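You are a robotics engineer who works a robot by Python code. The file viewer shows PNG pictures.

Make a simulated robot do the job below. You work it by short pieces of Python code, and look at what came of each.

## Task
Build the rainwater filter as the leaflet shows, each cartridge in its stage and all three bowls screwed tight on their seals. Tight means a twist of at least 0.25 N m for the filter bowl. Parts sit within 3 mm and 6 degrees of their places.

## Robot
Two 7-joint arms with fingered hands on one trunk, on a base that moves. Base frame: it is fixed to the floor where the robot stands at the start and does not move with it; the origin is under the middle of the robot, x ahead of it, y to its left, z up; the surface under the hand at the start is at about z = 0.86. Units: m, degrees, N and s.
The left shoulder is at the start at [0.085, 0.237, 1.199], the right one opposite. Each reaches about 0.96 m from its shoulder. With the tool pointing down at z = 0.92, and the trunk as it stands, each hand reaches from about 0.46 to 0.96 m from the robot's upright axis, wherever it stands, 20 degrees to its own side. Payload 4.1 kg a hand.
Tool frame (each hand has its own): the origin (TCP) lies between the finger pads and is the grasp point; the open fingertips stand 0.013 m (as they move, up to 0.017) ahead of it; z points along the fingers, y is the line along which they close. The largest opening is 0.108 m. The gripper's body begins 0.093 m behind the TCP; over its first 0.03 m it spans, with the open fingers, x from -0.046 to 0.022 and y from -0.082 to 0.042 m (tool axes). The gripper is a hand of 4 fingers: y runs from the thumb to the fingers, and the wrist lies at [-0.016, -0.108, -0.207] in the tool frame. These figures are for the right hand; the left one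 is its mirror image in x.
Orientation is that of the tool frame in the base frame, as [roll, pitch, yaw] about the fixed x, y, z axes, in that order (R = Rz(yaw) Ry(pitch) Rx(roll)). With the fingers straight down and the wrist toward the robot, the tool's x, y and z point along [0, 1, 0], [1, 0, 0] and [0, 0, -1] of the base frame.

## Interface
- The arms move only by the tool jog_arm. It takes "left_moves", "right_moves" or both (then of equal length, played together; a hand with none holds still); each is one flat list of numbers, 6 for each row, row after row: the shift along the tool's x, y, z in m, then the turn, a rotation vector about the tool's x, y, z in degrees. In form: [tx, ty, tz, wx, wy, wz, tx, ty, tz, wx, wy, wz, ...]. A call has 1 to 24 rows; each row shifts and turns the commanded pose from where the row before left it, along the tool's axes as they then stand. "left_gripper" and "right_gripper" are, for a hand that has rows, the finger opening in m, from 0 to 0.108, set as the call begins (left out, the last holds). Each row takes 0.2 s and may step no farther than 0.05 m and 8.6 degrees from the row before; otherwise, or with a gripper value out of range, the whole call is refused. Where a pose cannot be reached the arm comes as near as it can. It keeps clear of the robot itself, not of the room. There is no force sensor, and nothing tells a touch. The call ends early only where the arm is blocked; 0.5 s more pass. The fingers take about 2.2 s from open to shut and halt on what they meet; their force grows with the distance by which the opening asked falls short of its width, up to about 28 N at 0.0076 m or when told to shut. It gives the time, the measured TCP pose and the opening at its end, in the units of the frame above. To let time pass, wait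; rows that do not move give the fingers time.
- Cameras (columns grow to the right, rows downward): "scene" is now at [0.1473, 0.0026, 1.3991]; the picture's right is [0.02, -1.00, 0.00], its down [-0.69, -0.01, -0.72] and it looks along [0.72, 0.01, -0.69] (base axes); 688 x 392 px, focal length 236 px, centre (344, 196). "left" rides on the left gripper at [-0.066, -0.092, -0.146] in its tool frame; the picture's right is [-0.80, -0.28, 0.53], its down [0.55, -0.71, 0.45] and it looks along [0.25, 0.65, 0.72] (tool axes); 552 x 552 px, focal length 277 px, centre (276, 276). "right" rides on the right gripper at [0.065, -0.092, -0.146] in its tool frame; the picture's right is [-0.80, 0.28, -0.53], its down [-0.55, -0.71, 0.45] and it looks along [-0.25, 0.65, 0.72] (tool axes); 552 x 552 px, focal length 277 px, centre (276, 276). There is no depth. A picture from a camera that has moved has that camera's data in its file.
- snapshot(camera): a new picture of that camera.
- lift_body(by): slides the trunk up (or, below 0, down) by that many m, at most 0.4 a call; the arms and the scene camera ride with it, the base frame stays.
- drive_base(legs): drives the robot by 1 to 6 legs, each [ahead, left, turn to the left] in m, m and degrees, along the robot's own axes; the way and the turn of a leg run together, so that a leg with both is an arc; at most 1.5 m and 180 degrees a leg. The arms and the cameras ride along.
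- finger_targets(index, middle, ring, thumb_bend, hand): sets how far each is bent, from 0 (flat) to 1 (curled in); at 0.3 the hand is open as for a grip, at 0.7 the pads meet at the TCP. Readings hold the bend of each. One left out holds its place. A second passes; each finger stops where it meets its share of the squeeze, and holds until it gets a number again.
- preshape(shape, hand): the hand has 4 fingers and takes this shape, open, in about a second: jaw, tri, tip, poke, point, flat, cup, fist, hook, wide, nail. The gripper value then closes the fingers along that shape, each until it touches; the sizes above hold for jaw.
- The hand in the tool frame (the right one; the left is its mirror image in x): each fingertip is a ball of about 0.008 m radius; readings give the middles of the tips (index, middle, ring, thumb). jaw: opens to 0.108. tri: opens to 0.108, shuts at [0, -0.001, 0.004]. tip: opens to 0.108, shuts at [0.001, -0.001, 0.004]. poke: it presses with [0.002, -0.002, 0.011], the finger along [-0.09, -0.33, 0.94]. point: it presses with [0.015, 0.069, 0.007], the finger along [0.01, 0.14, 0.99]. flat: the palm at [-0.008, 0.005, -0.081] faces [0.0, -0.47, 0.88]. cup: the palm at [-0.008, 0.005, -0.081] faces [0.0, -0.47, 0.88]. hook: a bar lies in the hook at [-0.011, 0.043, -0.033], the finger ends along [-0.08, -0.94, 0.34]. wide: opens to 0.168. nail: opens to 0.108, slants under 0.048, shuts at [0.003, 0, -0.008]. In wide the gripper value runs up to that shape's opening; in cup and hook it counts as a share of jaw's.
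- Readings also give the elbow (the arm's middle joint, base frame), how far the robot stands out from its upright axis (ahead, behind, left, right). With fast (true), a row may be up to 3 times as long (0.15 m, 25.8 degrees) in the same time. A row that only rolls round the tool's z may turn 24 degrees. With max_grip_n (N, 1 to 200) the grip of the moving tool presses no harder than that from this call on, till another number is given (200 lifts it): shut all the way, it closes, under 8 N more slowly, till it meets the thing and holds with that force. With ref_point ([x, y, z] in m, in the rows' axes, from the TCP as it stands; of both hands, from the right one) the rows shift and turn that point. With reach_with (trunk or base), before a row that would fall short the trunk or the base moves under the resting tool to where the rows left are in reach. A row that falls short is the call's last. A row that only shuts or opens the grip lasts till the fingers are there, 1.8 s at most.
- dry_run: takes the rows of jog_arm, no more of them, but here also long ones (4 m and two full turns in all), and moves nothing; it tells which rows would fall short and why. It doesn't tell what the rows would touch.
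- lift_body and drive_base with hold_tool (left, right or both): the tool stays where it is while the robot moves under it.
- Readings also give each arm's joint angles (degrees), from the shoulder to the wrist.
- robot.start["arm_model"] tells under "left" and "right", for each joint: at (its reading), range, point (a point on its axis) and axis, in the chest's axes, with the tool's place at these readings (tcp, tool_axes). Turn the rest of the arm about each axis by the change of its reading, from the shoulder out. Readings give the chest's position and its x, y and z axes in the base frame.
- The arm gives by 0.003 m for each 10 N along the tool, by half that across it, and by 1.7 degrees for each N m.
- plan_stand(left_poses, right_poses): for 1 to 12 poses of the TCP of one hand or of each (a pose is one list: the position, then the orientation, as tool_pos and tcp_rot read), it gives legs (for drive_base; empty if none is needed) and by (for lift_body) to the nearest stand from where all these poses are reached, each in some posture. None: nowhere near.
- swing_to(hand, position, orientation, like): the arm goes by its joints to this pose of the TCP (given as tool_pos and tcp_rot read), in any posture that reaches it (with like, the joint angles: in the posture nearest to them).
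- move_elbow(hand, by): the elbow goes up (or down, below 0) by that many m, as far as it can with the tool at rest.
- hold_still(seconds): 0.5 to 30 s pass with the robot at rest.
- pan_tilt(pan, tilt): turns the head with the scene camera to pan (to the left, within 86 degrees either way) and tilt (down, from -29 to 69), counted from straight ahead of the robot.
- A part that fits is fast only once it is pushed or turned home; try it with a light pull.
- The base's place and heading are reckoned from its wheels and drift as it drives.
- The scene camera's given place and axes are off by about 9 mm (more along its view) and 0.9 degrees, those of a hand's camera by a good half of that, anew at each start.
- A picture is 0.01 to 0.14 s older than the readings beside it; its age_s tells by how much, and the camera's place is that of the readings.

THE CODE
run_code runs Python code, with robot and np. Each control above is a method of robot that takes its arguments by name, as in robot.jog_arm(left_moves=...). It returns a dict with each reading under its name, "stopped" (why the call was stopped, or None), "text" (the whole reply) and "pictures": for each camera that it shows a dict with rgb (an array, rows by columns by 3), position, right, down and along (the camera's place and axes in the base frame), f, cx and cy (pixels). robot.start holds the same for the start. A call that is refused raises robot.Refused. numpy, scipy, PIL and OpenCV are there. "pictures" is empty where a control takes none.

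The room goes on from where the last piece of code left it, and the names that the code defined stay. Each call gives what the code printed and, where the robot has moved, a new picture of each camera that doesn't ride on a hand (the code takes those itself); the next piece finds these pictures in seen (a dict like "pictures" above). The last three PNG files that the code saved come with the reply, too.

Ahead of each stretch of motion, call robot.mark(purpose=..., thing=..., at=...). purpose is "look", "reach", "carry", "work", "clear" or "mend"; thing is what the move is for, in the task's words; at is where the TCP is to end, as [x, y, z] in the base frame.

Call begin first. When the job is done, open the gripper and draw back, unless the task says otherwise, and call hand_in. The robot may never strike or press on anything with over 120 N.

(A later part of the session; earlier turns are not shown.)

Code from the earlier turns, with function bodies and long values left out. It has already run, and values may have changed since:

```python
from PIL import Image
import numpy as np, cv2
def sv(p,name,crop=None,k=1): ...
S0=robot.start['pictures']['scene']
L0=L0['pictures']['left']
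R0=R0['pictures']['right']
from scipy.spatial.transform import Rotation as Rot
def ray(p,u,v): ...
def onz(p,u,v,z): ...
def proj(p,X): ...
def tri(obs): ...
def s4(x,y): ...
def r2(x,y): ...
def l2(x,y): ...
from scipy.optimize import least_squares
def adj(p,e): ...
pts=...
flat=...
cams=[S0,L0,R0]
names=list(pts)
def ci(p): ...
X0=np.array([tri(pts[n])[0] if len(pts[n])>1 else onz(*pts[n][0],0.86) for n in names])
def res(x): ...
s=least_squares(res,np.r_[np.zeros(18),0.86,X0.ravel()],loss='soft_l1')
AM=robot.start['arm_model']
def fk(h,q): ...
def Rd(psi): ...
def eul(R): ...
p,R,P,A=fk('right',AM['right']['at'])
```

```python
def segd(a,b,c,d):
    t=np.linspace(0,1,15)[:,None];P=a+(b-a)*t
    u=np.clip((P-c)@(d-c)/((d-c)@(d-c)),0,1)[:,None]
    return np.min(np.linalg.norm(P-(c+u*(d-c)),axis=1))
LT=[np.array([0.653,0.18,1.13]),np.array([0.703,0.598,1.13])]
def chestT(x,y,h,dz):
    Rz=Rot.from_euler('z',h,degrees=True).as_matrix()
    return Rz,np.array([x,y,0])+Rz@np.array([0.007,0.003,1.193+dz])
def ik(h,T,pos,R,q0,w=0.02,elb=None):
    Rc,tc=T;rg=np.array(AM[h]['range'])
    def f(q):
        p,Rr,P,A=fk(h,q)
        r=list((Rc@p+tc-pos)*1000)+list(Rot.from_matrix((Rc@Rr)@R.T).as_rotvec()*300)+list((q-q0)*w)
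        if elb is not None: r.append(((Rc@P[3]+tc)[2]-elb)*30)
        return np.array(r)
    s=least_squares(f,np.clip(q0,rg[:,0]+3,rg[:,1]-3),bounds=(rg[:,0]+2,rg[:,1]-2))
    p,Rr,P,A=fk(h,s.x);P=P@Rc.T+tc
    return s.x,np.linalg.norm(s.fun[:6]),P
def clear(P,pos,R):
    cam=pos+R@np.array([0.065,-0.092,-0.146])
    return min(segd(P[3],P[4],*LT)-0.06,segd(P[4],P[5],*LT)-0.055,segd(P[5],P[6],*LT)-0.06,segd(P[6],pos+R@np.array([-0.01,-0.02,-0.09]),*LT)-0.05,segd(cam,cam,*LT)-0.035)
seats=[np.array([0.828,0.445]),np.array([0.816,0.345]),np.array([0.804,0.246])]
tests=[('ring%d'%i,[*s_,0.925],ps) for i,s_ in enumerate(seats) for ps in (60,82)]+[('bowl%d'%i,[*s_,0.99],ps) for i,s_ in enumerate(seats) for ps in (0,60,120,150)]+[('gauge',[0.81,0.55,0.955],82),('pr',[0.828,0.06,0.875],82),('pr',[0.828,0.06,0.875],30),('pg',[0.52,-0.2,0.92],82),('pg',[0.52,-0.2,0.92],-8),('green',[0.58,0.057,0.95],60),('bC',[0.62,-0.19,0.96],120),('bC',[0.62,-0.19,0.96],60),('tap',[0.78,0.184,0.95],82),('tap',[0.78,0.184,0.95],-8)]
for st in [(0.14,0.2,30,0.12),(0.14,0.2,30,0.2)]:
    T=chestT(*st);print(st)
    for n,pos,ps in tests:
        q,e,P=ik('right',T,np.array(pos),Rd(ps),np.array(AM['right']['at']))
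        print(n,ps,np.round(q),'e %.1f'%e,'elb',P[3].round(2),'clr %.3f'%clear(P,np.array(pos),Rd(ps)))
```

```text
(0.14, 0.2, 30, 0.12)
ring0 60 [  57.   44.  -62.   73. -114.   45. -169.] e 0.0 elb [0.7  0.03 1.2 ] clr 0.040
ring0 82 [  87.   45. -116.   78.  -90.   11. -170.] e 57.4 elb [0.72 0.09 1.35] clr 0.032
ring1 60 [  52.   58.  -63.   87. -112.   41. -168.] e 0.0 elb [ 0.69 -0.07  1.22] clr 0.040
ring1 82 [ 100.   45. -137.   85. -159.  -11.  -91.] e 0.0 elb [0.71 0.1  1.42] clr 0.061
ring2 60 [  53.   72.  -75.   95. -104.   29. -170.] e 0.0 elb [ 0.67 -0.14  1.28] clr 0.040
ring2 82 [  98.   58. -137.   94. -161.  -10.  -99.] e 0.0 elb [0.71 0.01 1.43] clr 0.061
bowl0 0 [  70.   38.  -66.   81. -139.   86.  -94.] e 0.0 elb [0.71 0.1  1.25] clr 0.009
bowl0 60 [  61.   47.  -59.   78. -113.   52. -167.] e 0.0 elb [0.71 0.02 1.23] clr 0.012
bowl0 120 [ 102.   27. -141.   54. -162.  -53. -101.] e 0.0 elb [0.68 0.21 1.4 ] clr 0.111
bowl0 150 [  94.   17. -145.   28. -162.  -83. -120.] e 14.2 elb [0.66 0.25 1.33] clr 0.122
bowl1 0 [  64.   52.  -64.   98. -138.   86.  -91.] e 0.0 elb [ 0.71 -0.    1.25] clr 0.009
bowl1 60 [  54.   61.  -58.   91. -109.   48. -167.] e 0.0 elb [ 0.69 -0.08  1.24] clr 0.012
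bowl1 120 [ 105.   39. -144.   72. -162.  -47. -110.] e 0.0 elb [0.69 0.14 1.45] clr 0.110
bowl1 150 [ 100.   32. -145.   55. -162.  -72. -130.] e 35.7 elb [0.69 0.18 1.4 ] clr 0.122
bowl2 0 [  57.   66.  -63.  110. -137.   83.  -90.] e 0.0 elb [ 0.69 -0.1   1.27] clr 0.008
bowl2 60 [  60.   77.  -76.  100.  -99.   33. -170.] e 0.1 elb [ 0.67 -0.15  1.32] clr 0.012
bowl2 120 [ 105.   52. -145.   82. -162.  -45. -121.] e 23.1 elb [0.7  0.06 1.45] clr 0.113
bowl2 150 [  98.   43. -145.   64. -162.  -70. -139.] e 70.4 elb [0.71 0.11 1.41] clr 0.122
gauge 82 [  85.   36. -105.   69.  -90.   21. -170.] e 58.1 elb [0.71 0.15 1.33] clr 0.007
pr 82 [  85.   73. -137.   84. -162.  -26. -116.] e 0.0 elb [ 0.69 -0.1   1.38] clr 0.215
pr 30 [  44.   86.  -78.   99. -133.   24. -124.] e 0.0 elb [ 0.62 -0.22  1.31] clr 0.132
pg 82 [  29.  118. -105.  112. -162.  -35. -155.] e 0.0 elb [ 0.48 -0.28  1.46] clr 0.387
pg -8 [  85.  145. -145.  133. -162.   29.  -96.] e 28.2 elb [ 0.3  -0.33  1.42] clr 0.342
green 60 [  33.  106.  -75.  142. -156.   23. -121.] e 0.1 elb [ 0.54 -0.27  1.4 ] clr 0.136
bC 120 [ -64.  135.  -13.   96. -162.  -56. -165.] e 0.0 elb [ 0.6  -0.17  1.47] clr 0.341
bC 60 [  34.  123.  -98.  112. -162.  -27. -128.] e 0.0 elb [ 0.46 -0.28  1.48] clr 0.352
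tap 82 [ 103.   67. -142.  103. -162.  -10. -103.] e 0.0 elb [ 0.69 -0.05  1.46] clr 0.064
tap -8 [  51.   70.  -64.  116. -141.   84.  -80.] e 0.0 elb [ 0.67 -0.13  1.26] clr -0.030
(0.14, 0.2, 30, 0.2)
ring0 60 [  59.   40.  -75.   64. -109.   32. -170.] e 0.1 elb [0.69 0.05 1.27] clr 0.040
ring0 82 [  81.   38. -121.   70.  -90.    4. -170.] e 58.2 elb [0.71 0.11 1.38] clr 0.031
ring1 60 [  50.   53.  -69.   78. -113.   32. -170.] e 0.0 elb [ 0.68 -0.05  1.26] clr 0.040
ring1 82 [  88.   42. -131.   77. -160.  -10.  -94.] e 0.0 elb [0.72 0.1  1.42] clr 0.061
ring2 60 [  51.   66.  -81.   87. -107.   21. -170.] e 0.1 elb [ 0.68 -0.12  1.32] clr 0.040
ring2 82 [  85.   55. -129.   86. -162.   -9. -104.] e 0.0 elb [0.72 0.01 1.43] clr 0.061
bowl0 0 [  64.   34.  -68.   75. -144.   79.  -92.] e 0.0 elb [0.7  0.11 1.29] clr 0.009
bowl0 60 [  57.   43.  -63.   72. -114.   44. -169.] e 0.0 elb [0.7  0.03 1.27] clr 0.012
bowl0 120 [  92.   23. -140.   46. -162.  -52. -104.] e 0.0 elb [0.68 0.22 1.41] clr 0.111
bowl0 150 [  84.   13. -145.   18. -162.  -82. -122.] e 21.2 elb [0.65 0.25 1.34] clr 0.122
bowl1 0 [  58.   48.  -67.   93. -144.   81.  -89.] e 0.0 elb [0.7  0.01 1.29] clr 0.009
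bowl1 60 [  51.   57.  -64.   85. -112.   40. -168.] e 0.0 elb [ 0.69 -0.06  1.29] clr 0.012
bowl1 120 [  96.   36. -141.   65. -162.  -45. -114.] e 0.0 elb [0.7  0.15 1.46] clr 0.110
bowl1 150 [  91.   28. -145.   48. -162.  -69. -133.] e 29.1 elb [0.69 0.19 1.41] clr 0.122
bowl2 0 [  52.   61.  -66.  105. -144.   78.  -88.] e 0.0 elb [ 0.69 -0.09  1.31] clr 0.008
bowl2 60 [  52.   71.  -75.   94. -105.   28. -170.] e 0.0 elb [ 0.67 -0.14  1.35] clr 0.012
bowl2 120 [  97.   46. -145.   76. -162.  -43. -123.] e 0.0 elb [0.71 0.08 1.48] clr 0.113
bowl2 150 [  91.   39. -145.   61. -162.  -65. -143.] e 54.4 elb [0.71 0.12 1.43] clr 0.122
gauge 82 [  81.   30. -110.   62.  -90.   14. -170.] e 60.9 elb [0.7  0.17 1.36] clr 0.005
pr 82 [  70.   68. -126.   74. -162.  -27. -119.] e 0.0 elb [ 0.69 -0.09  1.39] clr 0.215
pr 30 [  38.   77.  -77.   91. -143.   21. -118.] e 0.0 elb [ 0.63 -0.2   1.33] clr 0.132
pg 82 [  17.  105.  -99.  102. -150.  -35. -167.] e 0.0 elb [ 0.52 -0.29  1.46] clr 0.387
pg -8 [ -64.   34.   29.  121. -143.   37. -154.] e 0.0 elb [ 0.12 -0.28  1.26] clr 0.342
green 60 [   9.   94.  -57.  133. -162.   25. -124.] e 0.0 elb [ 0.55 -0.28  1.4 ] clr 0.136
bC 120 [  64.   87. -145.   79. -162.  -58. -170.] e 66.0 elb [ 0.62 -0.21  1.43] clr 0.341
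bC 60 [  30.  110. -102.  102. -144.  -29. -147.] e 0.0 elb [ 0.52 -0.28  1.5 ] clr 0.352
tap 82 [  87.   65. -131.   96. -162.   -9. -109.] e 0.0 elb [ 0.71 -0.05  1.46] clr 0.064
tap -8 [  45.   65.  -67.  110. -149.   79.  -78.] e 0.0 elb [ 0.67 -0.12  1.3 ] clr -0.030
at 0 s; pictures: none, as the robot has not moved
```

```python
qf=np.array([55,55,-60,90,66,-50,20.])
tests=[('ring%d'%i,[*s_,0.925],ps) for i,s_ in enumerate(seats) for ps in (82,)]+[('bowl%d'%i,[*s_,0.99],ps) for i,s_ in enumerate(seats) for ps in (0,60,120,150)]+[('gauge',[0.81,0.55,0.955],82),('pr',[0.828,0.06,0.875],82),('pr',[0.828,0.06,0.875],30),('pr3',[0.75,-0.13,0.875],30),('pg',[0.52,-0.2,0.92],82),('pg',[0.52,-0.2,0.92],-8),('green',[0.58,0.057,0.95],60),('bC',[0.62,-0.19,0.96],30),('bC',[0.62,-0.19,0.96],60),('tap',[0.78,0.184,0.95],82),('ptap',[0.76,-0.21,0.92],82)]
for st in [(0.13,0.17,25,0.12),(0.11,0.12,25,0.08)]:
    T=chestT(*st);print(st)
    for n,pos,ps in tests:
        q,e,P=ik('right',T,np.array(pos),Rd(ps),qf)
        print(n,ps,np.round(q),'e %.1f'%e,'elb',P[3].round(2),'clr %.3f'%clear(P,np.array(pos),Rd(ps)))
```

```text
(0.13, 0.17, 25, 0.12)
ring0 82 [ 61.  31. -66.  75.  73. -47.  -6.] e 0.0 elb [0.67 0.04 1.18] clr 0.026
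ring1 82 [ 55.  46. -65.  92.  72. -46.  -3.] e 0.0 elb [ 0.66 -0.07  1.19] clr 0.061
ring2 82 [ 48.  59. -63. 103.  74. -43.  -6.] e 0.0 elb [ 0.64 -0.16  1.21] clr 0.061
bowl0 0 [ 63.  22. -65.  81.  29. -91.  91.] e 0.0 elb [0.65 0.1  1.17] clr -0.027
bowl0 60 [ 62.  35. -65.  87.  52. -55.  32.] e 0.0 elb [0.67 0.02 1.2 ] clr 0.012
bowl0 120 [ 68.  23. -48.  54.  94. -76. -61.] e 0.0 elb [0.66 0.11 1.22] clr 0.042
bowl0 150 [  79.    9.  -41.   21.   91.  -95. -102.] e 17.6 elb [0.63 0.21 1.26] clr 0.063
bowl1 0 [ 53.  34. -60. 100.  26. -96.  90.] e 0.0 elb [ 0.65 -0.    1.14] clr -0.015
bowl1 60 [ 55.  48. -62. 102.  51. -56.  33.] e 0.0 elb [ 0.67 -0.08  1.2 ] clr 0.012
bowl1 120 [ 60.  39. -49.  77.  98. -75. -55.] e 0.0 elb [ 0.68 -0.01  1.2 ] clr 0.097
bowl1 150 [ 66.  29. -46.  57. 100. -96. -88.] e 0.0 elb [0.67 0.06 1.21] clr 0.068
bowl2 0 [ 44.  45. -55. 114.  25. -97.  89.] e 0.0 elb [ 0.63 -0.1   1.14] clr 0.005
bowl2 60 [ 47.  61. -58. 113.  53. -52.  31.] e 0.0 elb [ 0.64 -0.17  1.21] clr 0.012
bowl2 120 [ 52.  52. -46.  90. 102. -74. -56.] e 0.0 elb [ 0.66 -0.11  1.2 ] clr 0.113
bowl2 150 [ 57.  43. -45.  77. 105. -96. -84.] e 0.0 elb [ 0.67 -0.05  1.2 ] clr 0.122
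gauge 82 [ 69.  18. -65.  59.  74. -49.  -6.] e 0.0 elb [0.65 0.14 1.2 ] clr 0.005
pr 82 [ 30.  69. -48.  97.  95. -43. -39.] e 0.0 elb [ 0.58 -0.25  1.2 ] clr 0.215
pr 30 [ 17.  65. -43. 109.  30. -48.  50.] e 0.0 elb [ 0.53 -0.27  1.15] clr 0.132
pr3 30 [-22.  71. -11. 115.  42. -35.  29.] e 0.0 elb [ 0.39 -0.37  1.19] clr 0.284
pg 82 [  16.  117. -100.  127.   35.   25.   -2.] e 0.0 elb [ 0.44 -0.34  1.46] clr 0.387
pg -8 [   8.  111. -103.  136.  -44.  -56.  157.] e 0.0 elb [ 0.45 -0.35  1.42] clr 0.342
green 60 [  50.   96. -110.  142.  -16.  -29.   85.] e 0.1 elb [ 0.53 -0.31  1.36] clr 0.136
bC 30 [  88.  128. -145.  117.  -79.    2.  158.] e 9.5 elb [ 0.35 -0.37  1.42] clr 0.349
bC 60 [ 26. 120. -95. 128.  52.  16.  10.] e 0.0 elb [ 0.43 -0.34  1.47] clr 0.352
tap 82 [ 45.  69. -61. 113.  77. -41.  -7.] e 0.0 elb [ 0.62 -0.22  1.24] clr 0.064
ptap 82 [-13.  68.  11.  93. 103. -73. -68.] e 0.0 elb [ 0.42 -0.35  1.18] clr 0.393
(0.11, 0.12, 25, 0.08)
ring0 82 [ 68.  24. -63.  63.  77. -51. -12.] e 0.0 elb [0.64 0.05 1.17] clr 0.007
ring1 82 [ 61.  40. -63.  84.  75. -50.  -5.] e 0.0 elb [ 0.66 -0.07  1.16] clr 0.061
ring2 82 [ 54.  53. -61.  98.  77. -48.  -6.] e 0.0 elb [ 0.64 -0.16  1.17] clr 0.061
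bowl0 0 [ 72.  17. -67.  69.  35. -88.  90.] e 0.0 elb [0.63 0.1  1.18] clr -0.026
bowl0 60 [ 70.  29. -65.  76.  58. -56.  28.] e 0.0 elb [0.66 0.03 1.19] clr 0.012
bowl0 120 [ 82.   9. -41.  21.  91. -80. -75.] e 5.8 elb [0.61 0.16 1.24] clr 0.043
bowl0 150 [ 83.   8. -41.  21.  91. -93. -99.] e 47.8 elb [0.6  0.17 1.25] clr 0.048
bowl1 0 [ 62.  30. -61.  92.  31. -95.  90.] e 0.0 elb [ 0.65 -0.    1.14] clr -0.016
bowl1 60 [ 62.  43. -63.  95.  56. -58.  31.] e 0.0 elb [ 0.66 -0.08  1.18] clr 0.012
bowl1 120 [ 67.  32. -47.  65.  97. -79. -57.] e 0.0 elb [ 0.66 -0.    1.19] clr 0.081
bowl1 150 [  77.   17.  -42.   31.   95. -101.  -97.] e 0.1 elb [0.64 0.11 1.23] clr 0.044
bowl2 0 [ 53.  42. -57. 108.  30. -98.  89.] e 0.0 elb [ 0.64 -0.1   1.13] clr 0.005
bowl2 60 [ 55.  56. -59. 108.  58. -56.  31.] e 0.0 elb [ 0.64 -0.18  1.19] clr 0.012
bowl2 120 [ 59.  46. -46.  83. 101. -78. -55.] e 0.0 elb [ 0.66 -0.11  1.18] clr 0.113
bowl2 150 [ 65.  37. -44.  66. 104. -99. -85.] e 0.0 elb [ 0.66 -0.04  1.19] clr 0.119
gauge 82 [ 79.   4. -58.  31.  82. -52. -23.] e 0.1 elb [0.58 0.19 1.21] clr 0.001
pr 82 [ 38.  67. -50.  97.  92. -46. -32.] e 0.0 elb [ 0.59 -0.28  1.17] clr 0.215
pr 30 [ 27.  64. -48. 109.  33. -54.  52.] e 0.0 elb [ 0.55 -0.29  1.12] clr 0.132
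pr3 30 [-13.  76. -17. 120.  40. -40.  39.] e 0.0 elb [ 0.41 -0.41  1.17] clr 0.284
pg 82 [  84.  129. -132.  136.  122.  -25.  -76.] e 0.0 elb [ 0.33 -0.42  1.39] clr 0.387
pg -8 [-64. 129. -29. 142. -36. -63. 170.] e 6.0 elb [ 0.51 -0.32  1.42] clr 0.342
green 60 [  90.   87. -145.  142.  -17.  -32.  100.] e 1.1 elb [ 0.57 -0.3   1.38] clr 0.136
bC 30 [  87.  128. -145.  135.    2.  -15.   77.] e 0.1 elb [ 0.33 -0.42  1.38] clr 0.349
bC 60 [ 24. 122. -84. 134.  51.   9.  18.] e 0.0 elb [ 0.4  -0.38  1.45] clr 0.352
tap 82 [ 51.  64. -59. 109.  78. -48.  -4.] e 0.0 elb [ 0.62 -0.23  1.2 ] clr 0.064
ptap 82 [ -8.  72.   8.  98. 103. -71. -59.] e 0.0 elb [ 0.43 -0.4   1.16] clr 0.393
at 0 s; pictures: none, as the robot has not moved
```

```python
import pickle
LOG=[]
def snap(c):
    p=robot.snapshot(camera=c)['pictures'][c];p['cam']=c;return p
def st(r,keys=('time_s','left_tool_pos','left_tcp_rot','left_grip_width','left_joint angles','left_elbow','right_tool_pos','right_tcp_rot','robot x, y, heading')):
    global last
    last=r
    print('stopped:',r['stopped'],{k:r[k] for k in keys if k in r})
robot.mark(purpose='reach',thing='manifold, from the far side of the table',at=[0.85,-0.05,1.21])
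r=robot.lift_body(by=0.10);st(r)
S1=snap('scene');L1=snap('left');R1=snap('right')
sv(S1,'s.png',(115,135,295,285),7);sv(L1,'l.png',None,2);sv(R1,'r.png',None,2)
```

```text
stopped: None {'time_s': 1.8, 'left_tool_pos': [0.5904, 0.3285, 1.2133], 'left_tcp_rot': [-179.8, 0.1, 90.1], 'left_grip_width': 0.1078, 'left_joint angles': [44.7, 65.1, -15.5, 128.8, 62.8, -101.3, 53.7], 'left_elbow': [0.2922, 0.554, 1.2211], 'right_tool_pos': [0.5546, -0.0952, 1.1965], 'right_tcp_rot': [-179.9, 0.2, 90.0], 'robot x, y, heading': [-0.0015, -0.0024, -0.0]}
at 2 s; pictures: scene, s.png, l.png, r.png
```

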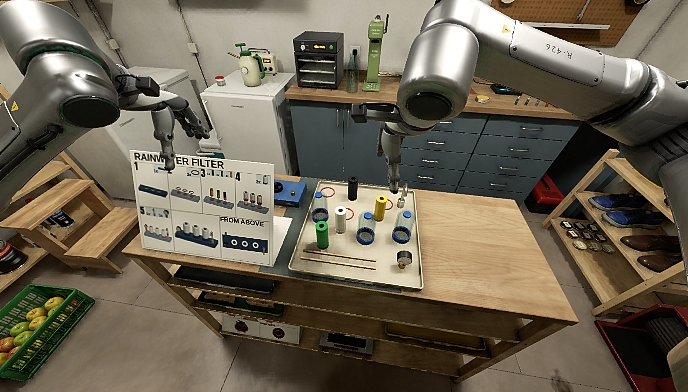

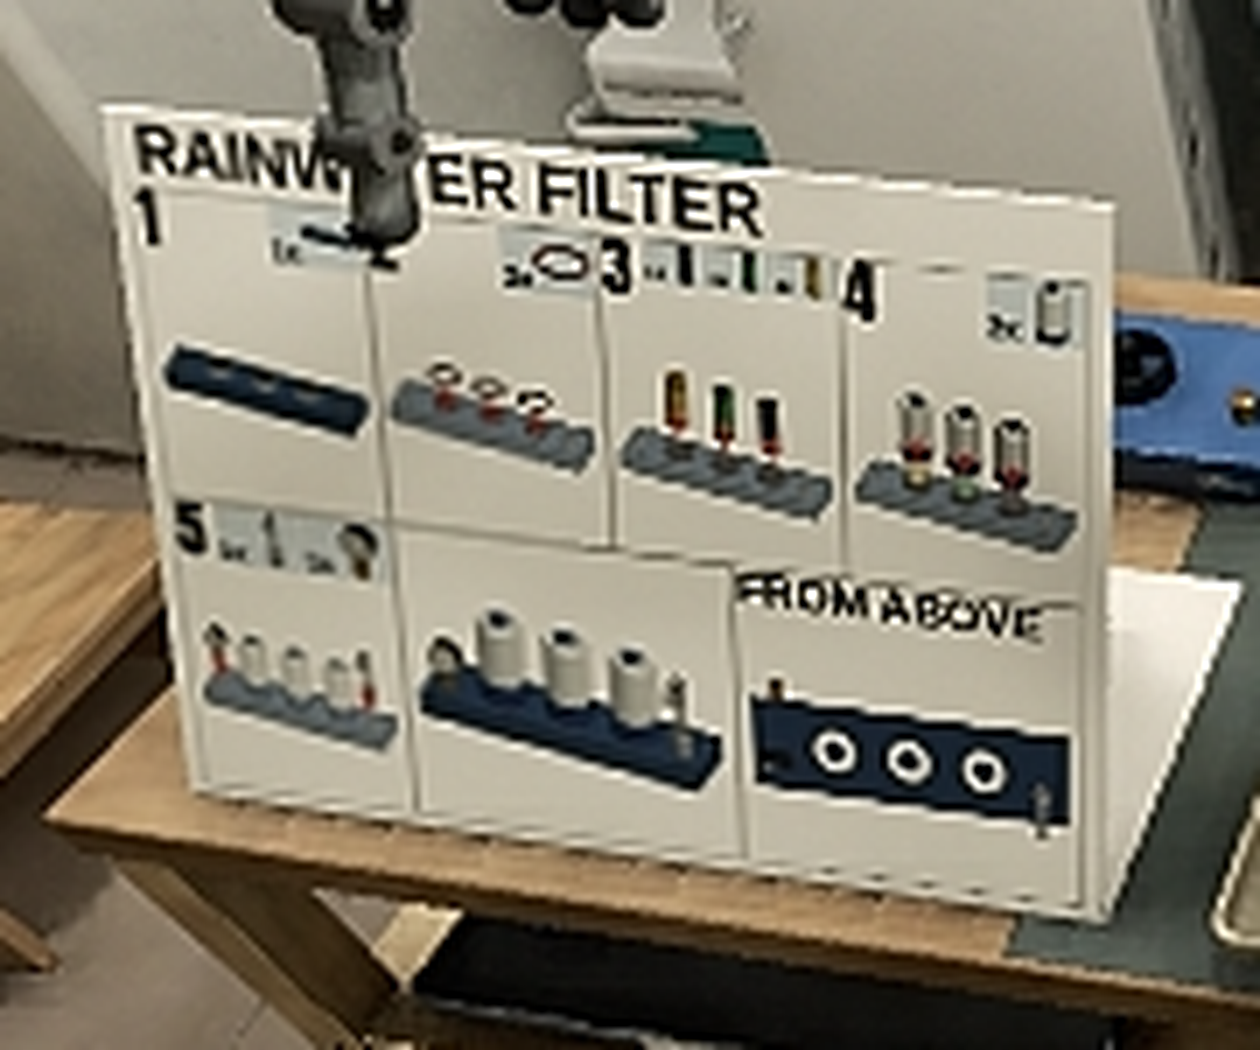

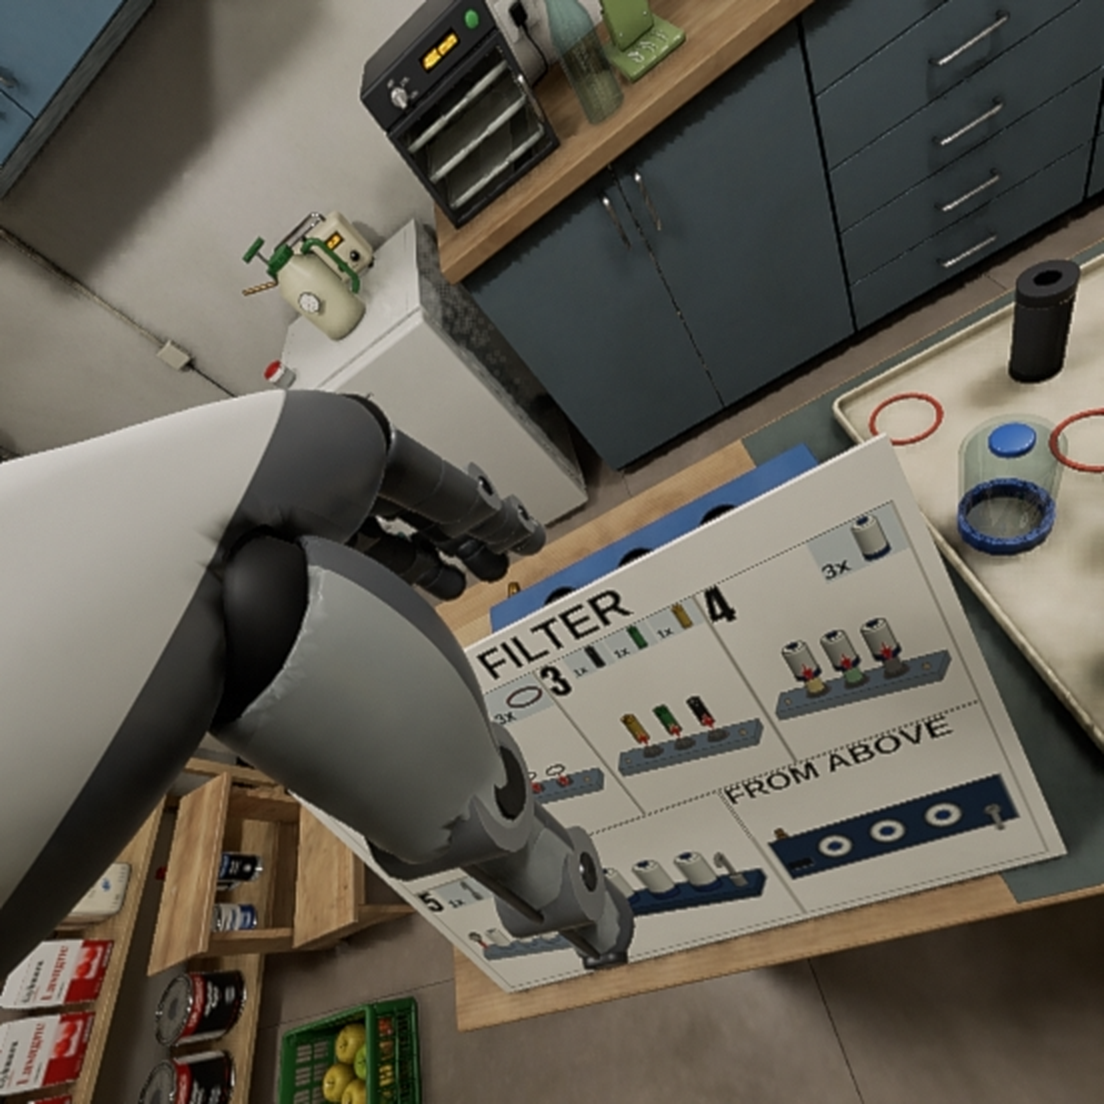

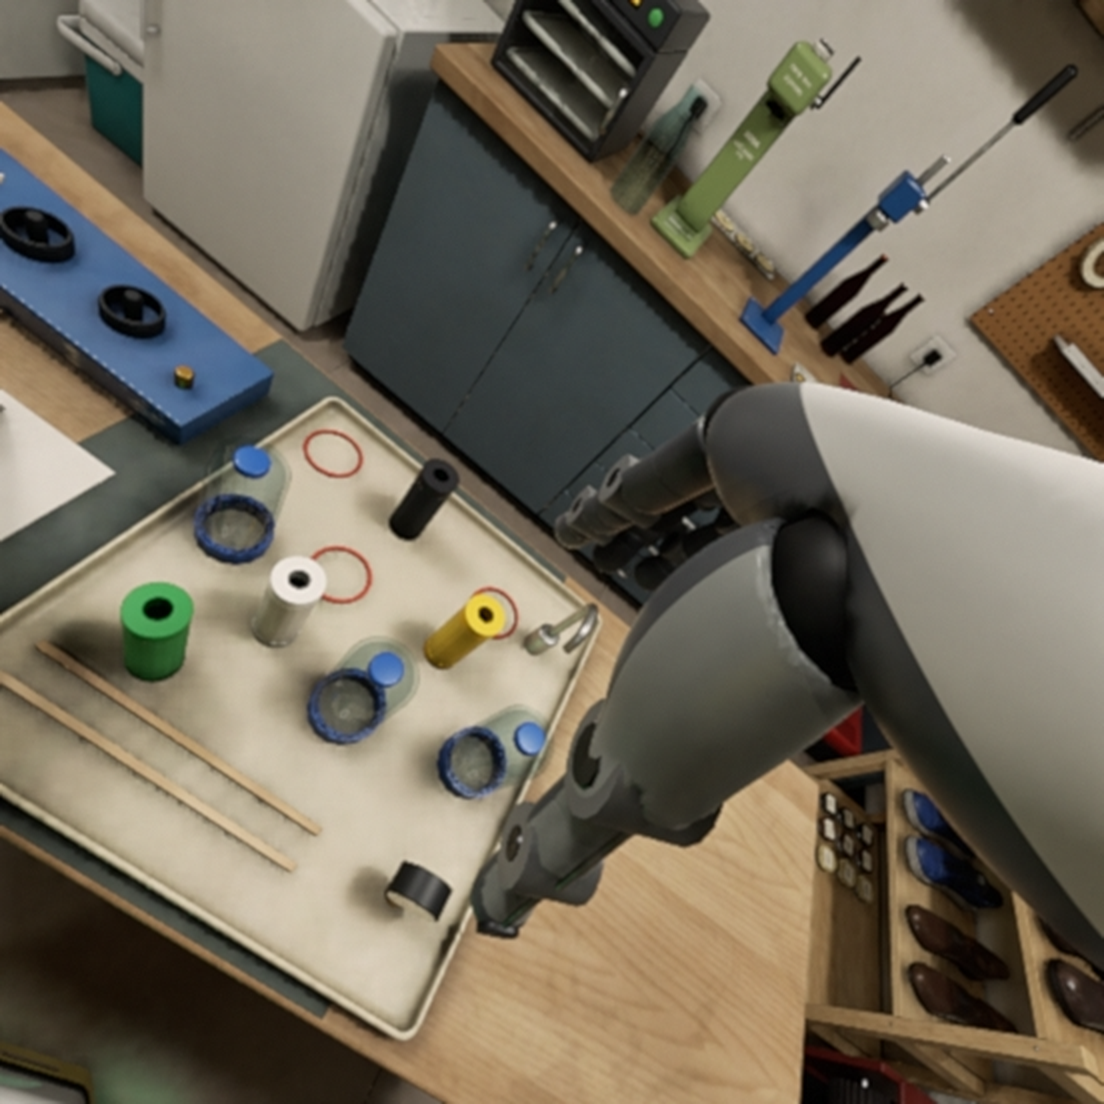

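```python
S2=seen['scene']
eS=s.x[:6].copy();eL=s.x[6:12].copy();eR=s.x[12:18].copy()
S2a=adj(S2,eS);R1a=adj(R1,eR);L1a=adj(L1,eL)
sv(S2,'s.png',(440,100,688,392),4)
sv(S2,'s2.png',(135,160,280,272),9)
for n,q in dict(rackfar=(541,226),racknear=(593,314),red=(595,321),red2=(630,391),cab=(520,201),redbox=(528,212),redbox2=(560,214)).items(): print(n,onz(S2a,*q,0))
for q in [(577,321),(510,201),(123,252)]: print('table',onz(S2a,*q,0.866))
for q in [(305,330),(345,350),(540,512),(145,202)]: print('Rfloor',onz(R1a,q[0]/2,q[1]/2,0))
for q in [(620,468),(855,330),(587,502)]: print('Lfloor',onz(L1a,q[0]/2,q[1]/2,0))
```

```text
rackfar [ 1.4123 -1.6244  0.    ]
racknear [ 0.7233 -1.5432  0.    ]
red [ 0.683  -1.5254  0.    ]
red2 [ 0.3555 -1.4568 -0.    ]
cab [ 1.7016 -1.6011  0.    ]
redbox [ 1.5666 -1.601   0.    ]
redbox2 [ 1.5525 -1.869   0.    ]
table [ 0.375  -0.6034  0.866 ]
table [ 0.8054 -0.6426  0.866 ]
table [0.5388 0.6666 0.866 ]
Rfloor [1.8619 0.5376 0.    ]
Rfloor [1.8943 0.416  0.    ]
Rfloor [ 1.8036 -0.4005  0.    ]
Rfloor [1.9095 1.0855 0.    ]
Lfloor [1.8493 0.3945 0.    ]
Lfloor [ 1.7608 -0.3948  0.    ]
Lfloor [1.8062 0.5483 0.    ]
at 2 s; pictures: s.png, s2.png
```

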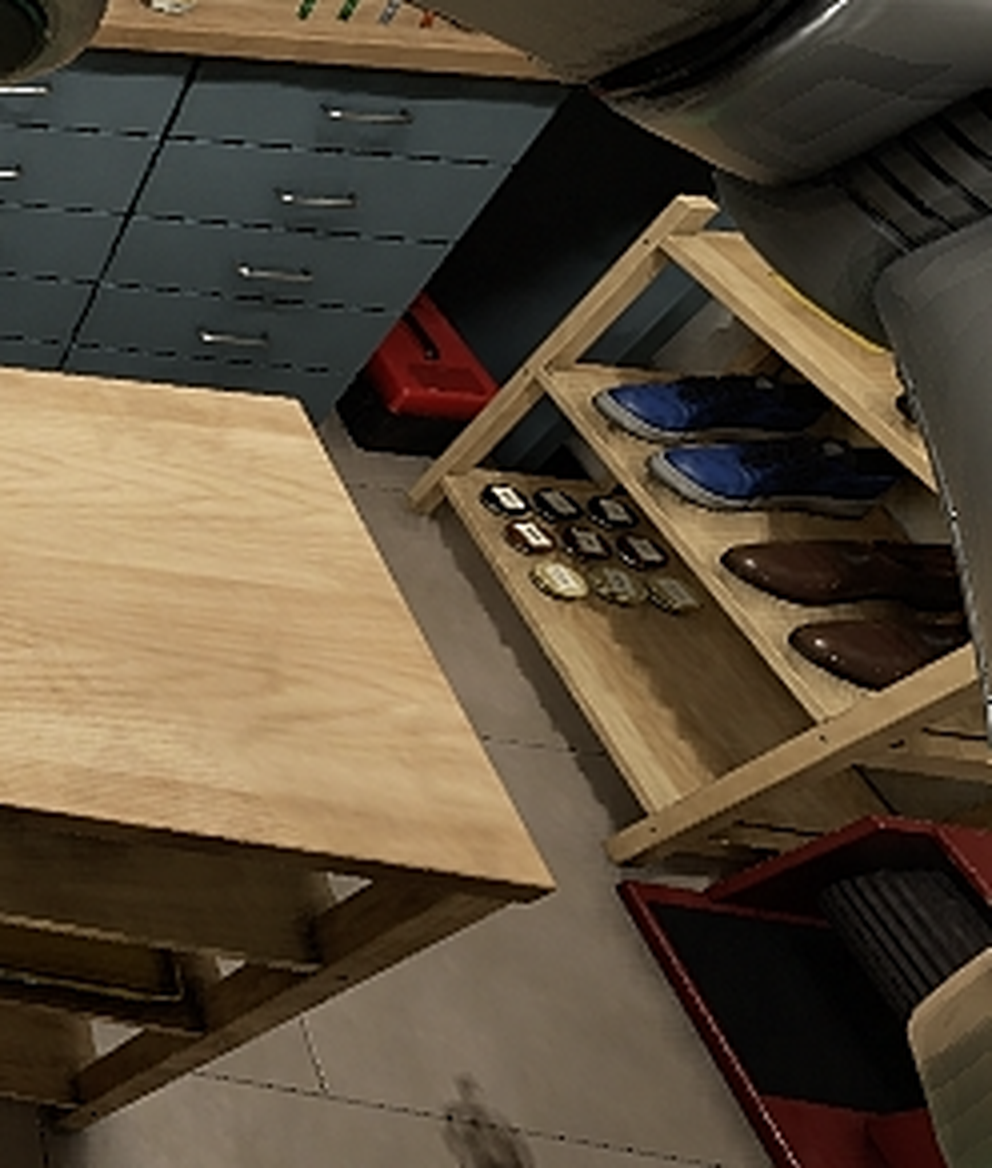

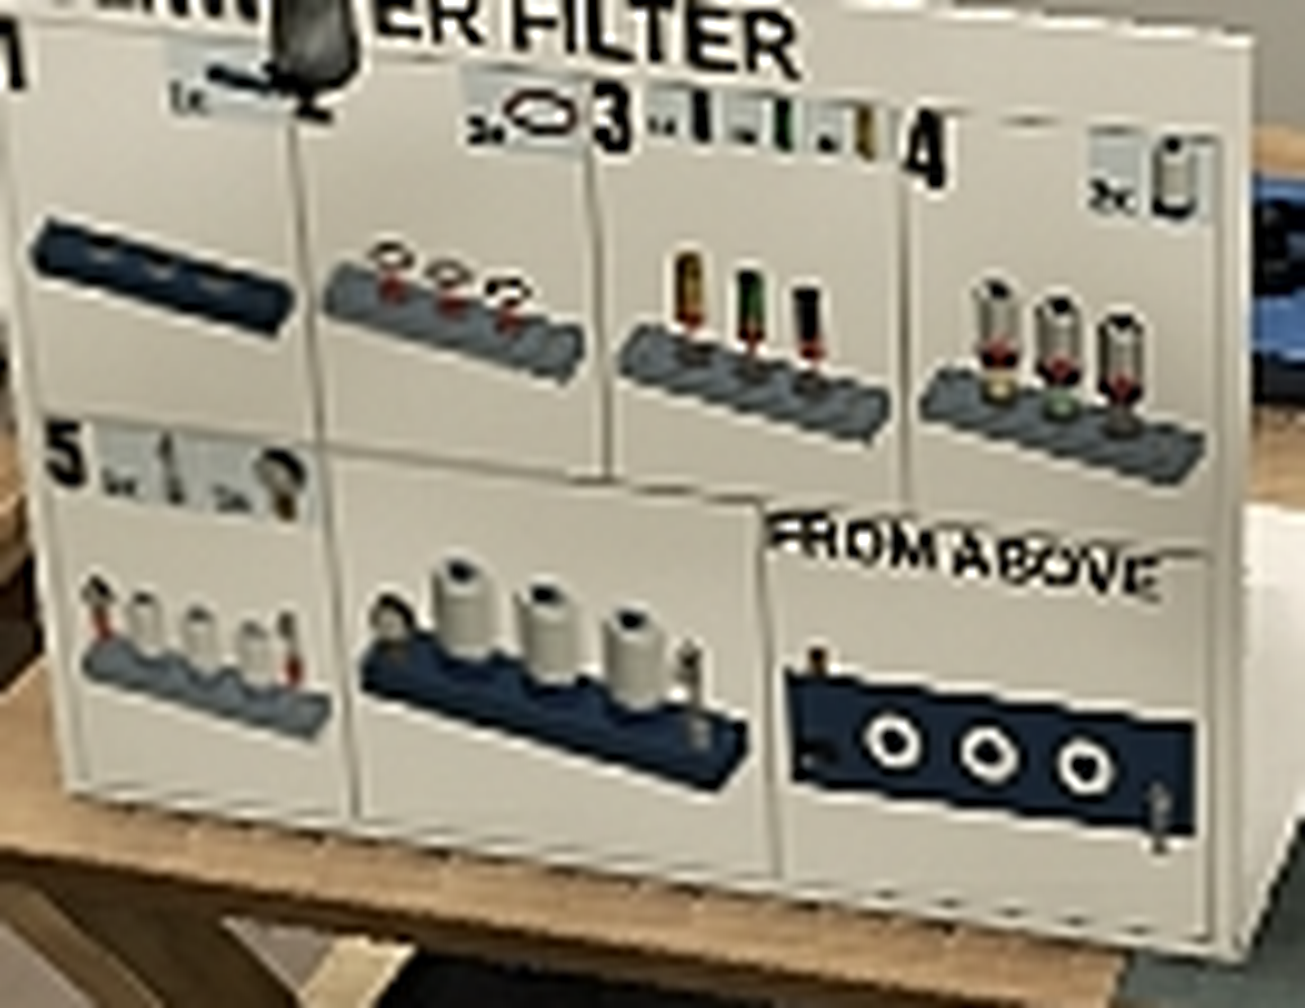

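```python
robot.mark(purpose='look',thing='way round the table',at=[0.5546,-0.0952,1.1965])
r=robot.pan_tilt(pan=-75,tilt=52);st(r)
```

```text
stopped: None {'time_s': 3.7, 'left_tool_pos': [0.5881, 0.3277, 1.2138], 'left_tcp_rot': [-179.8, 0.1, 90.1], 'left_grip_width': 0.1078, 'left_joint angles': [44.8, 65.1, -15.5, 128.9, 62.8, -101.3, 53.8], 'left_elbow': [0.2922, 0.554, 1.2211], 'right_tool_pos': [0.5536, -0.096, 1.197], 'right_tcp_rot': [-179.9, 0.2, 90.0], 'robot x, y, heading': [-0.0015, -0.0024, -0.0]}
at 4 s; pictures: scene
```

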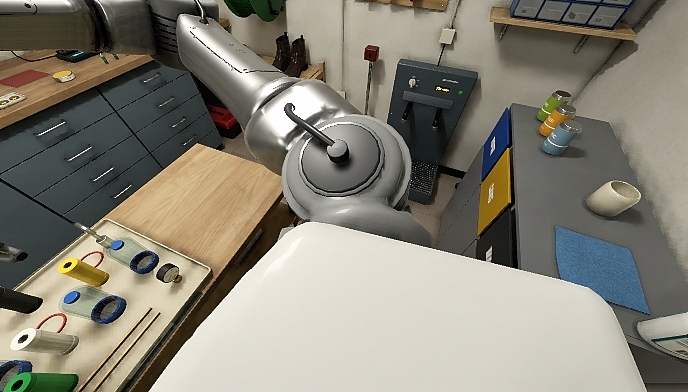

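```python
S3=adj(seen['scene'],eS)
print(S3['position'])
sv(S3,'s.png',(370,40,570,290),5)
for q in [(441,215),(437,246),(430,205),(411,200),(436,168),(465,175)]: print(q,onz(S3,*q,0))
for z in (0.7,0.8,0.9,1.0): print(z,onz(S3,512,105,z),onz(S3,518,268,z))
```

```text
[ 0.0676 -0.0855  1.4874]
(441, 215) [-0.4085 -1.2368  0.    ]
(437, 246) [-0.3861 -0.965   0.    ]
(430, 205) [-0.3234 -1.3096  0.    ]
(411, 200) [-0.1751 -1.318   0.    ]
(436, 168) [-0.3567 -1.7398  0.    ]
(465, 175) [-0.6036 -1.7232  0.    ]
0.7 [-0.5962 -1.6551  0.7   ] [-0.4469 -0.5421  0.7   ]
0.8 [-0.5119 -1.4557  0.8   ] [-0.3816 -0.4841  0.8   ]
0.9 [-0.4276 -1.2564  0.9   ] [-0.3162 -0.4261  0.9   ]
1.0 [-0.3433 -1.057   1.    ] [-0.2509 -0.3681  1.    ]
at 4 s; pictures: s.png
```

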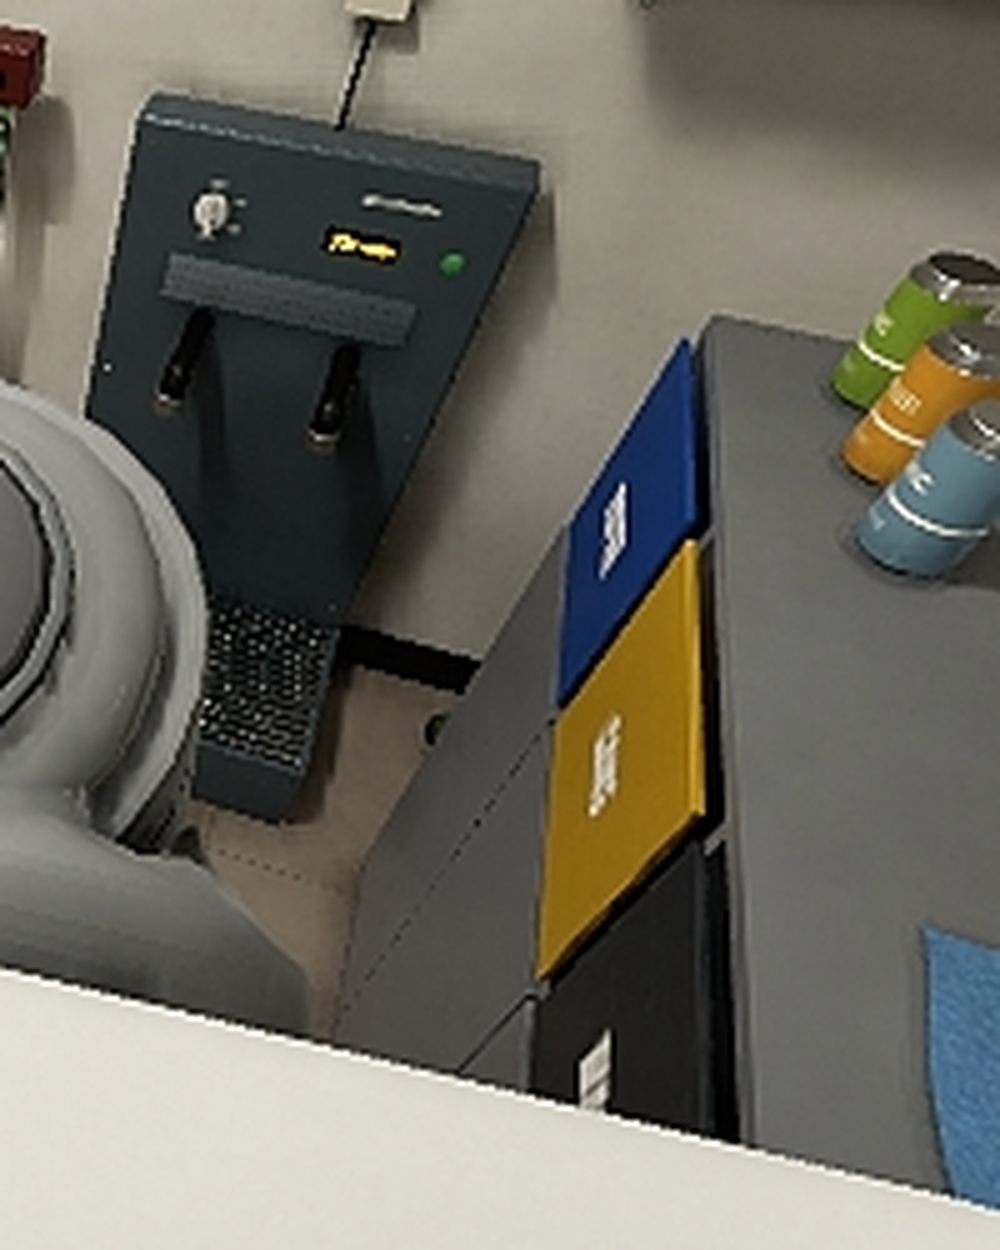

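```python
r=robot.pan_tilt(pan=0,tilt=66);st(r)
```

```text
stopped: None {'time_s': 5.5, 'left_tool_pos': [0.5881, 0.3278, 1.2139], 'left_tcp_rot': [-179.8, 0.1, 90.2], 'left_grip_width': 0.1078, 'left_joint angles': [44.8, 65.1, -15.5, 128.9, 62.8, -101.3, 53.8], 'left_elbow': [0.2922, 0.554, 1.2211], 'right_tool_pos': [0.5536, -0.096, 1.1971], 'right_tcp_rot': [-179.9, 0.2, 90.0], 'robot x, y, heading': [-0.0015, -0.0024, -0.0]}
at 6 s; pictures: scene
```

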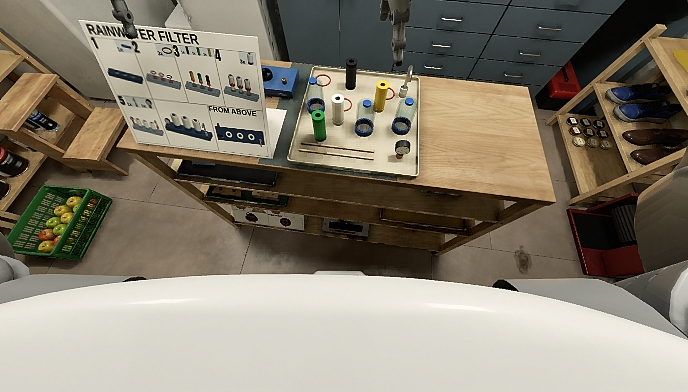

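```python
S4=seen['scene']
th=np.radians(-7.4);U=np.array([np.cos(th),np.sin(th)]);V=np.array([-np.sin(th),np.cos(th)]);FR=np.array([0.375,-0.603])
def legs_to(cur,wps):
    out=[];x=np.array(cur[:2],float);h=cur[2]
    for w in wps:
        t=np.radians(w[2]-h);d=np.array(w[:2])-x;a=-np.radians(h)-t/2
        d=np.array([[np.cos(a),-np.sin(a)],[np.sin(a),np.cos(a)]])@d*(1 if abs(t)<1e-6 else (t/2)/np.sin(t/2))
        out.append([float(d[0]),float(d[1]),float(np.degrees(t))]);x=np.array(w[:2]);h=w[2]
    return out
def W(a,b,h): return [*(FR-a*U-b*V),h-7.4]
print(onz(S3,650,358,0.9),onz(S3,688,357,0.9))
wps=[W(0.35,-0.50,0),W(0.35,0.10,0)]
lg=legs_to(last['robot x, y, heading'],wps);print(wps,lg)
robot.mark(purpose='reach',thing='manifold, from the far side of the table',at=[0.85,-0.05,1.21])
r=robot.drive_base(legs=lg);st(r);print(r['stands out'])
```

```text
[-0.5515 -0.2913  0.9   ] [-0.631  -0.3148  0.9   ]
[[np.float64(0.09231289145469979), np.float64(-0.06208596000630778), -7.4], [np.float64(0.015035533508162113), np.float64(-0.6570886574361621), -7.4]] [[0.09753679974344175, -0.053544797023447444, -7.400000000000001], [1.598642445964118e-17, -0.6, 0.0]]
stopped: None {'time_s': 10.0, 'left_tool_pos': [0.6402, -0.3976, 1.2134], 'left_tcp_rot': [-179.9, 0.2, 83.8], 'left_grip_width': 0.1078, 'left_joint angles': [44.8, 65.1, -15.5, 128.9, 62.8, -101.3, 53.8], 'left_elbow': [0.3703, -0.1458, 1.2217], 'right_tool_pos': [0.5588, -0.8172, 1.197], 'right_tcp_rot': [-179.9, 0.2, 83.9], 'robot x, y, heading': [0.019, -0.6605, -6.3]}
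[0.671, 0.289, 0.637, 0.51]
at 10 s; pictures: scene
```

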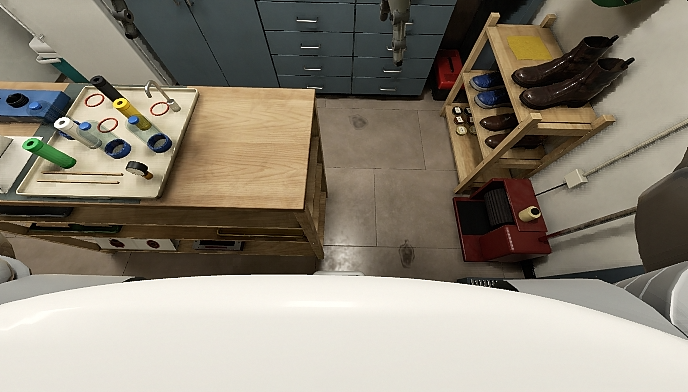

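```python
S5=adj(seen['scene'],eS)
print('corner',onz(S5,304,208,0.866),onz(S5,315,88,0.866),'red',onz(S5,463,261,0.03),onz(S5,453,198,0.03),'cab',onz(S5,421,96,0),onz(S5,330,94,0))
wps=[W(0.285,0.30,42),W(0.0,0.42,90),W(-0.42,0.43,90)]
lg=legs_to(last['robot x, y, heading'],wps);print(np.array(wps),np.array(lg))
r=robot.drive_base(legs=lg);st(r)
```

```text
corner [ 0.3776 -0.6072  0.866 ] [ 0.8195 -0.6603  0.866 ] red [ 0.276  -1.4324  0.03  ] [ 0.6817 -1.4901  0.03  ] cab [ 1.6273 -1.505   0.    ] [ 1.7159 -0.7474  0.    ]
[[ 0.0537 -0.8638 34.6   ]
 [ 0.3209 -1.0195 82.6   ]
 [ 0.7361 -1.0835 82.6   ]] [[-0.0164 -0.21   40.9   ]
 [ 0.0065 -0.3184 48.    ]
 [-0.01   -0.42    0.    ]]
stopped: None {'time_s': 16.8, 'left_tool_pos': [0.4303, -0.4398, 1.2135], 'left_tcp_rot': [-179.8, 0.2, 177.6], 'left_grip_width': 0.1078, 'left_joint angles': [44.8, 65.1, -15.5, 128.9, 62.8, -101.3, 53.8], 'left_elbow': [0.1955, -0.7276, 1.2213], 'right_tool_pos': [0.8524, -0.4913, 1.1969], 'right_tcp_rot': [-179.9, 0.1, 177.6], 'robot x, y, heading': [0.7339, -1.0416, 87.5]}
at 17 s; pictures: scene
```

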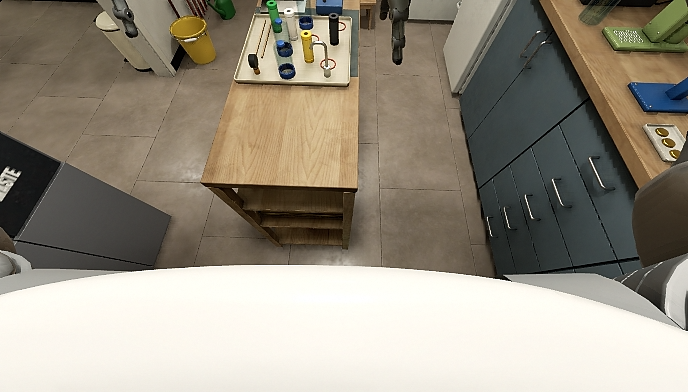

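```python
S6=adj(seen['scene'],eS)
a=onz(S6,202,183,0.866);b=onz(S6,357.5,190.5,0.866);c=onz(S6,359.5,0,0.866)
print(a,b,c,np.degrees(np.arctan2(*(c-b)[1::-1])))
print('cab',[onz(S6,*q,0) for q in [(497,275),(478,190),(460,108),(450,95)]],'counter',[onz(S6,*q,0.9) for q in [(640,190),(541,0)]])
sv(seen['scene'],'s.png',(220,0,380,100),8)
```

```text
[ 0.3664 -0.6029  0.866 ] [ 0.8047 -0.6382  0.866 ] [0.8656 0.2805 0.866 ] 86.20725233229199
cab [array([ 1.6872, -0.8155, -0.    ]), array([ 1.7203, -0.2558,  0.    ]), array([1.7667, 0.4841, 0.    ]), array([1.715 , 0.6279, 0.    ])] counter [array([ 1.5672, -0.6733,  0.9   ]), array([1.6246, 0.2084, 0.9   ])]
at 17 s; pictures: s.png
```

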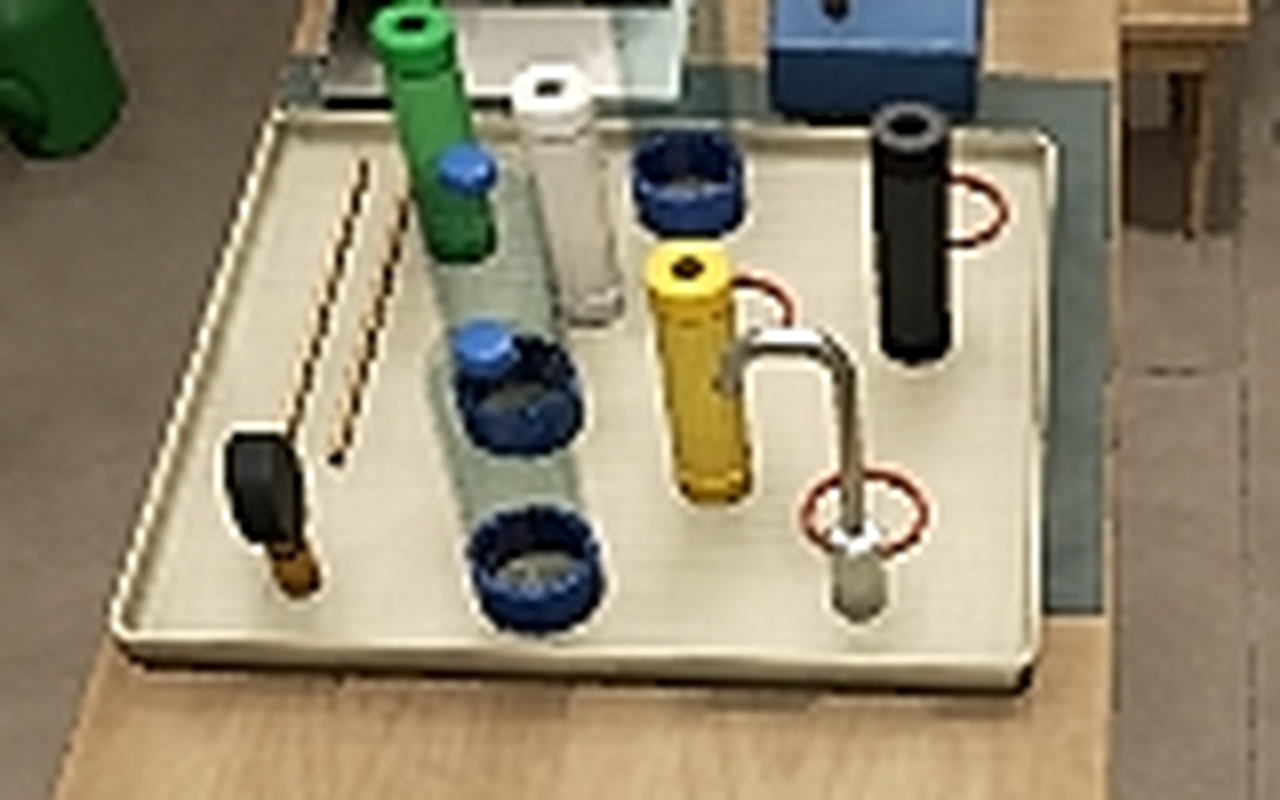

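```python
th=np.radians(-3.8);U=np.array([np.cos(th),np.sin(th)]);V=np.array([-np.sin(th),np.cos(th)]);BR=b[:2]
def W2(u,v,h): return [*(BR+u*U+v*V),h-3.8]
wps=[W2(0.30,-0.30,135),W2(0.42,0.0,179),W2(0.44,0.86,179)]
lg=legs_to(last['robot x, y, heading'],wps);print(np.array(wps),np.array(lg))
r=robot.drive_base(legs=lg);st(r)
```

```text
[[  1.0842  -0.9574 131.2   ]
 [  1.2238  -0.666  175.2   ]
 [  1.3007   0.1908 175.2   ]] [[-0.0375 -0.3672 43.7   ]
 [ 0.0069 -0.3311 44.    ]
 [-0.005  -0.8602  0.    ]]
stopped: None {'time_s': 25.6, 'left_tool_pos': [0.6606, -0.1204, 1.2136], 'left_tcp_rot': [-179.8, 0.0, -92.2], 'left_grip_width': 0.1078, 'left_joint angles': [44.8, 65.1, -15.5, 128.9, 62.8, -101.3, 53.8], 'left_elbow': [0.9498, -0.3508, 1.2224], 'right_tool_pos': [0.7137, 0.3024, 1.1975], 'right_tcp_rot': [-179.9, 0.1, -92.3], 'robot x, y, heading': [1.2648, 0.186, 177.4]}
at 26 s; pictures: scene
```

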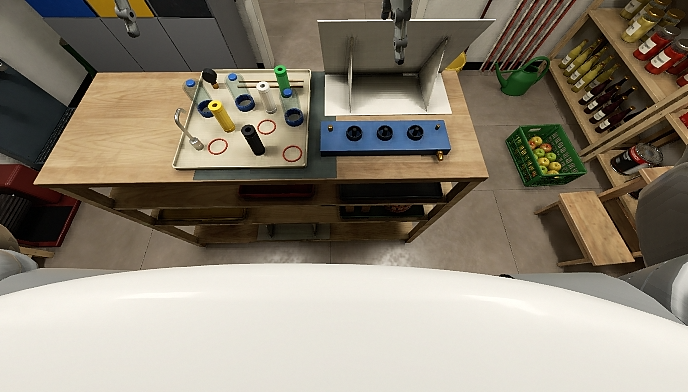

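```python
bx,by,bh=last['robot x, y, heading']
RW=Rot.from_euler('z',bh,degrees=True).as_matrix();TW=np.array([bx,by,0])
def toW(p): return RW.T@(np.array(p)-TW)
def toB(p): return [float(v) for v in RW@np.array(p)+TW]
def camW(p):
    q=dict(p);q['position']=toW(p['position'])
    for k in('right','down','along'): q[k]=RW.T@np.array(p[k])
    return q
def pose(r,h='left'): return toW(r[h+'_tool_pos']),RW.T@Rot.from_euler('xyz',r[h+'_tcp_rot'],degrees=True).as_matrix()
PIC={}
def shot(c,name):
    p=camW(snap(c));p['pose']=pose(last,c) if c!='scene' else None;p['read']={k:v for k,v in last.items() if k!='pictures'};PIC[name]=p
    Image.fromarray(p['rgb'].astype(np.uint8)).save('/tmp/raw_%s.png'%name) if False else None
    return p
shot('scene','s7');shot('left','l7');shot('right','r7')
sv(PIC['s7'],'s.png',(160,50,470,190),4.5);sv(PIC['l7'],'l.png',None,2);sv(PIC['r7'],'r.png',None,2)
print(pose(last),pose(last,'right'))
```

```text
(array([0.5897, 0.3335, 1.2136]), array([[-0.007 ,  1.    , -0.0035],
       [ 1.    ,  0.007 , -0.    ],
       [ 0.    , -0.0035, -1.    ]])) (array([ 0.5558, -0.0913,  1.1975]), array([[-0.0052,  1.    , -0.0017],
       [ 1.    ,  0.0052, -0.0018],
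       [-0.0017, -0.0017, -1.    ]]))
at 26 s; pictures: s.png, l.png, r.png
```

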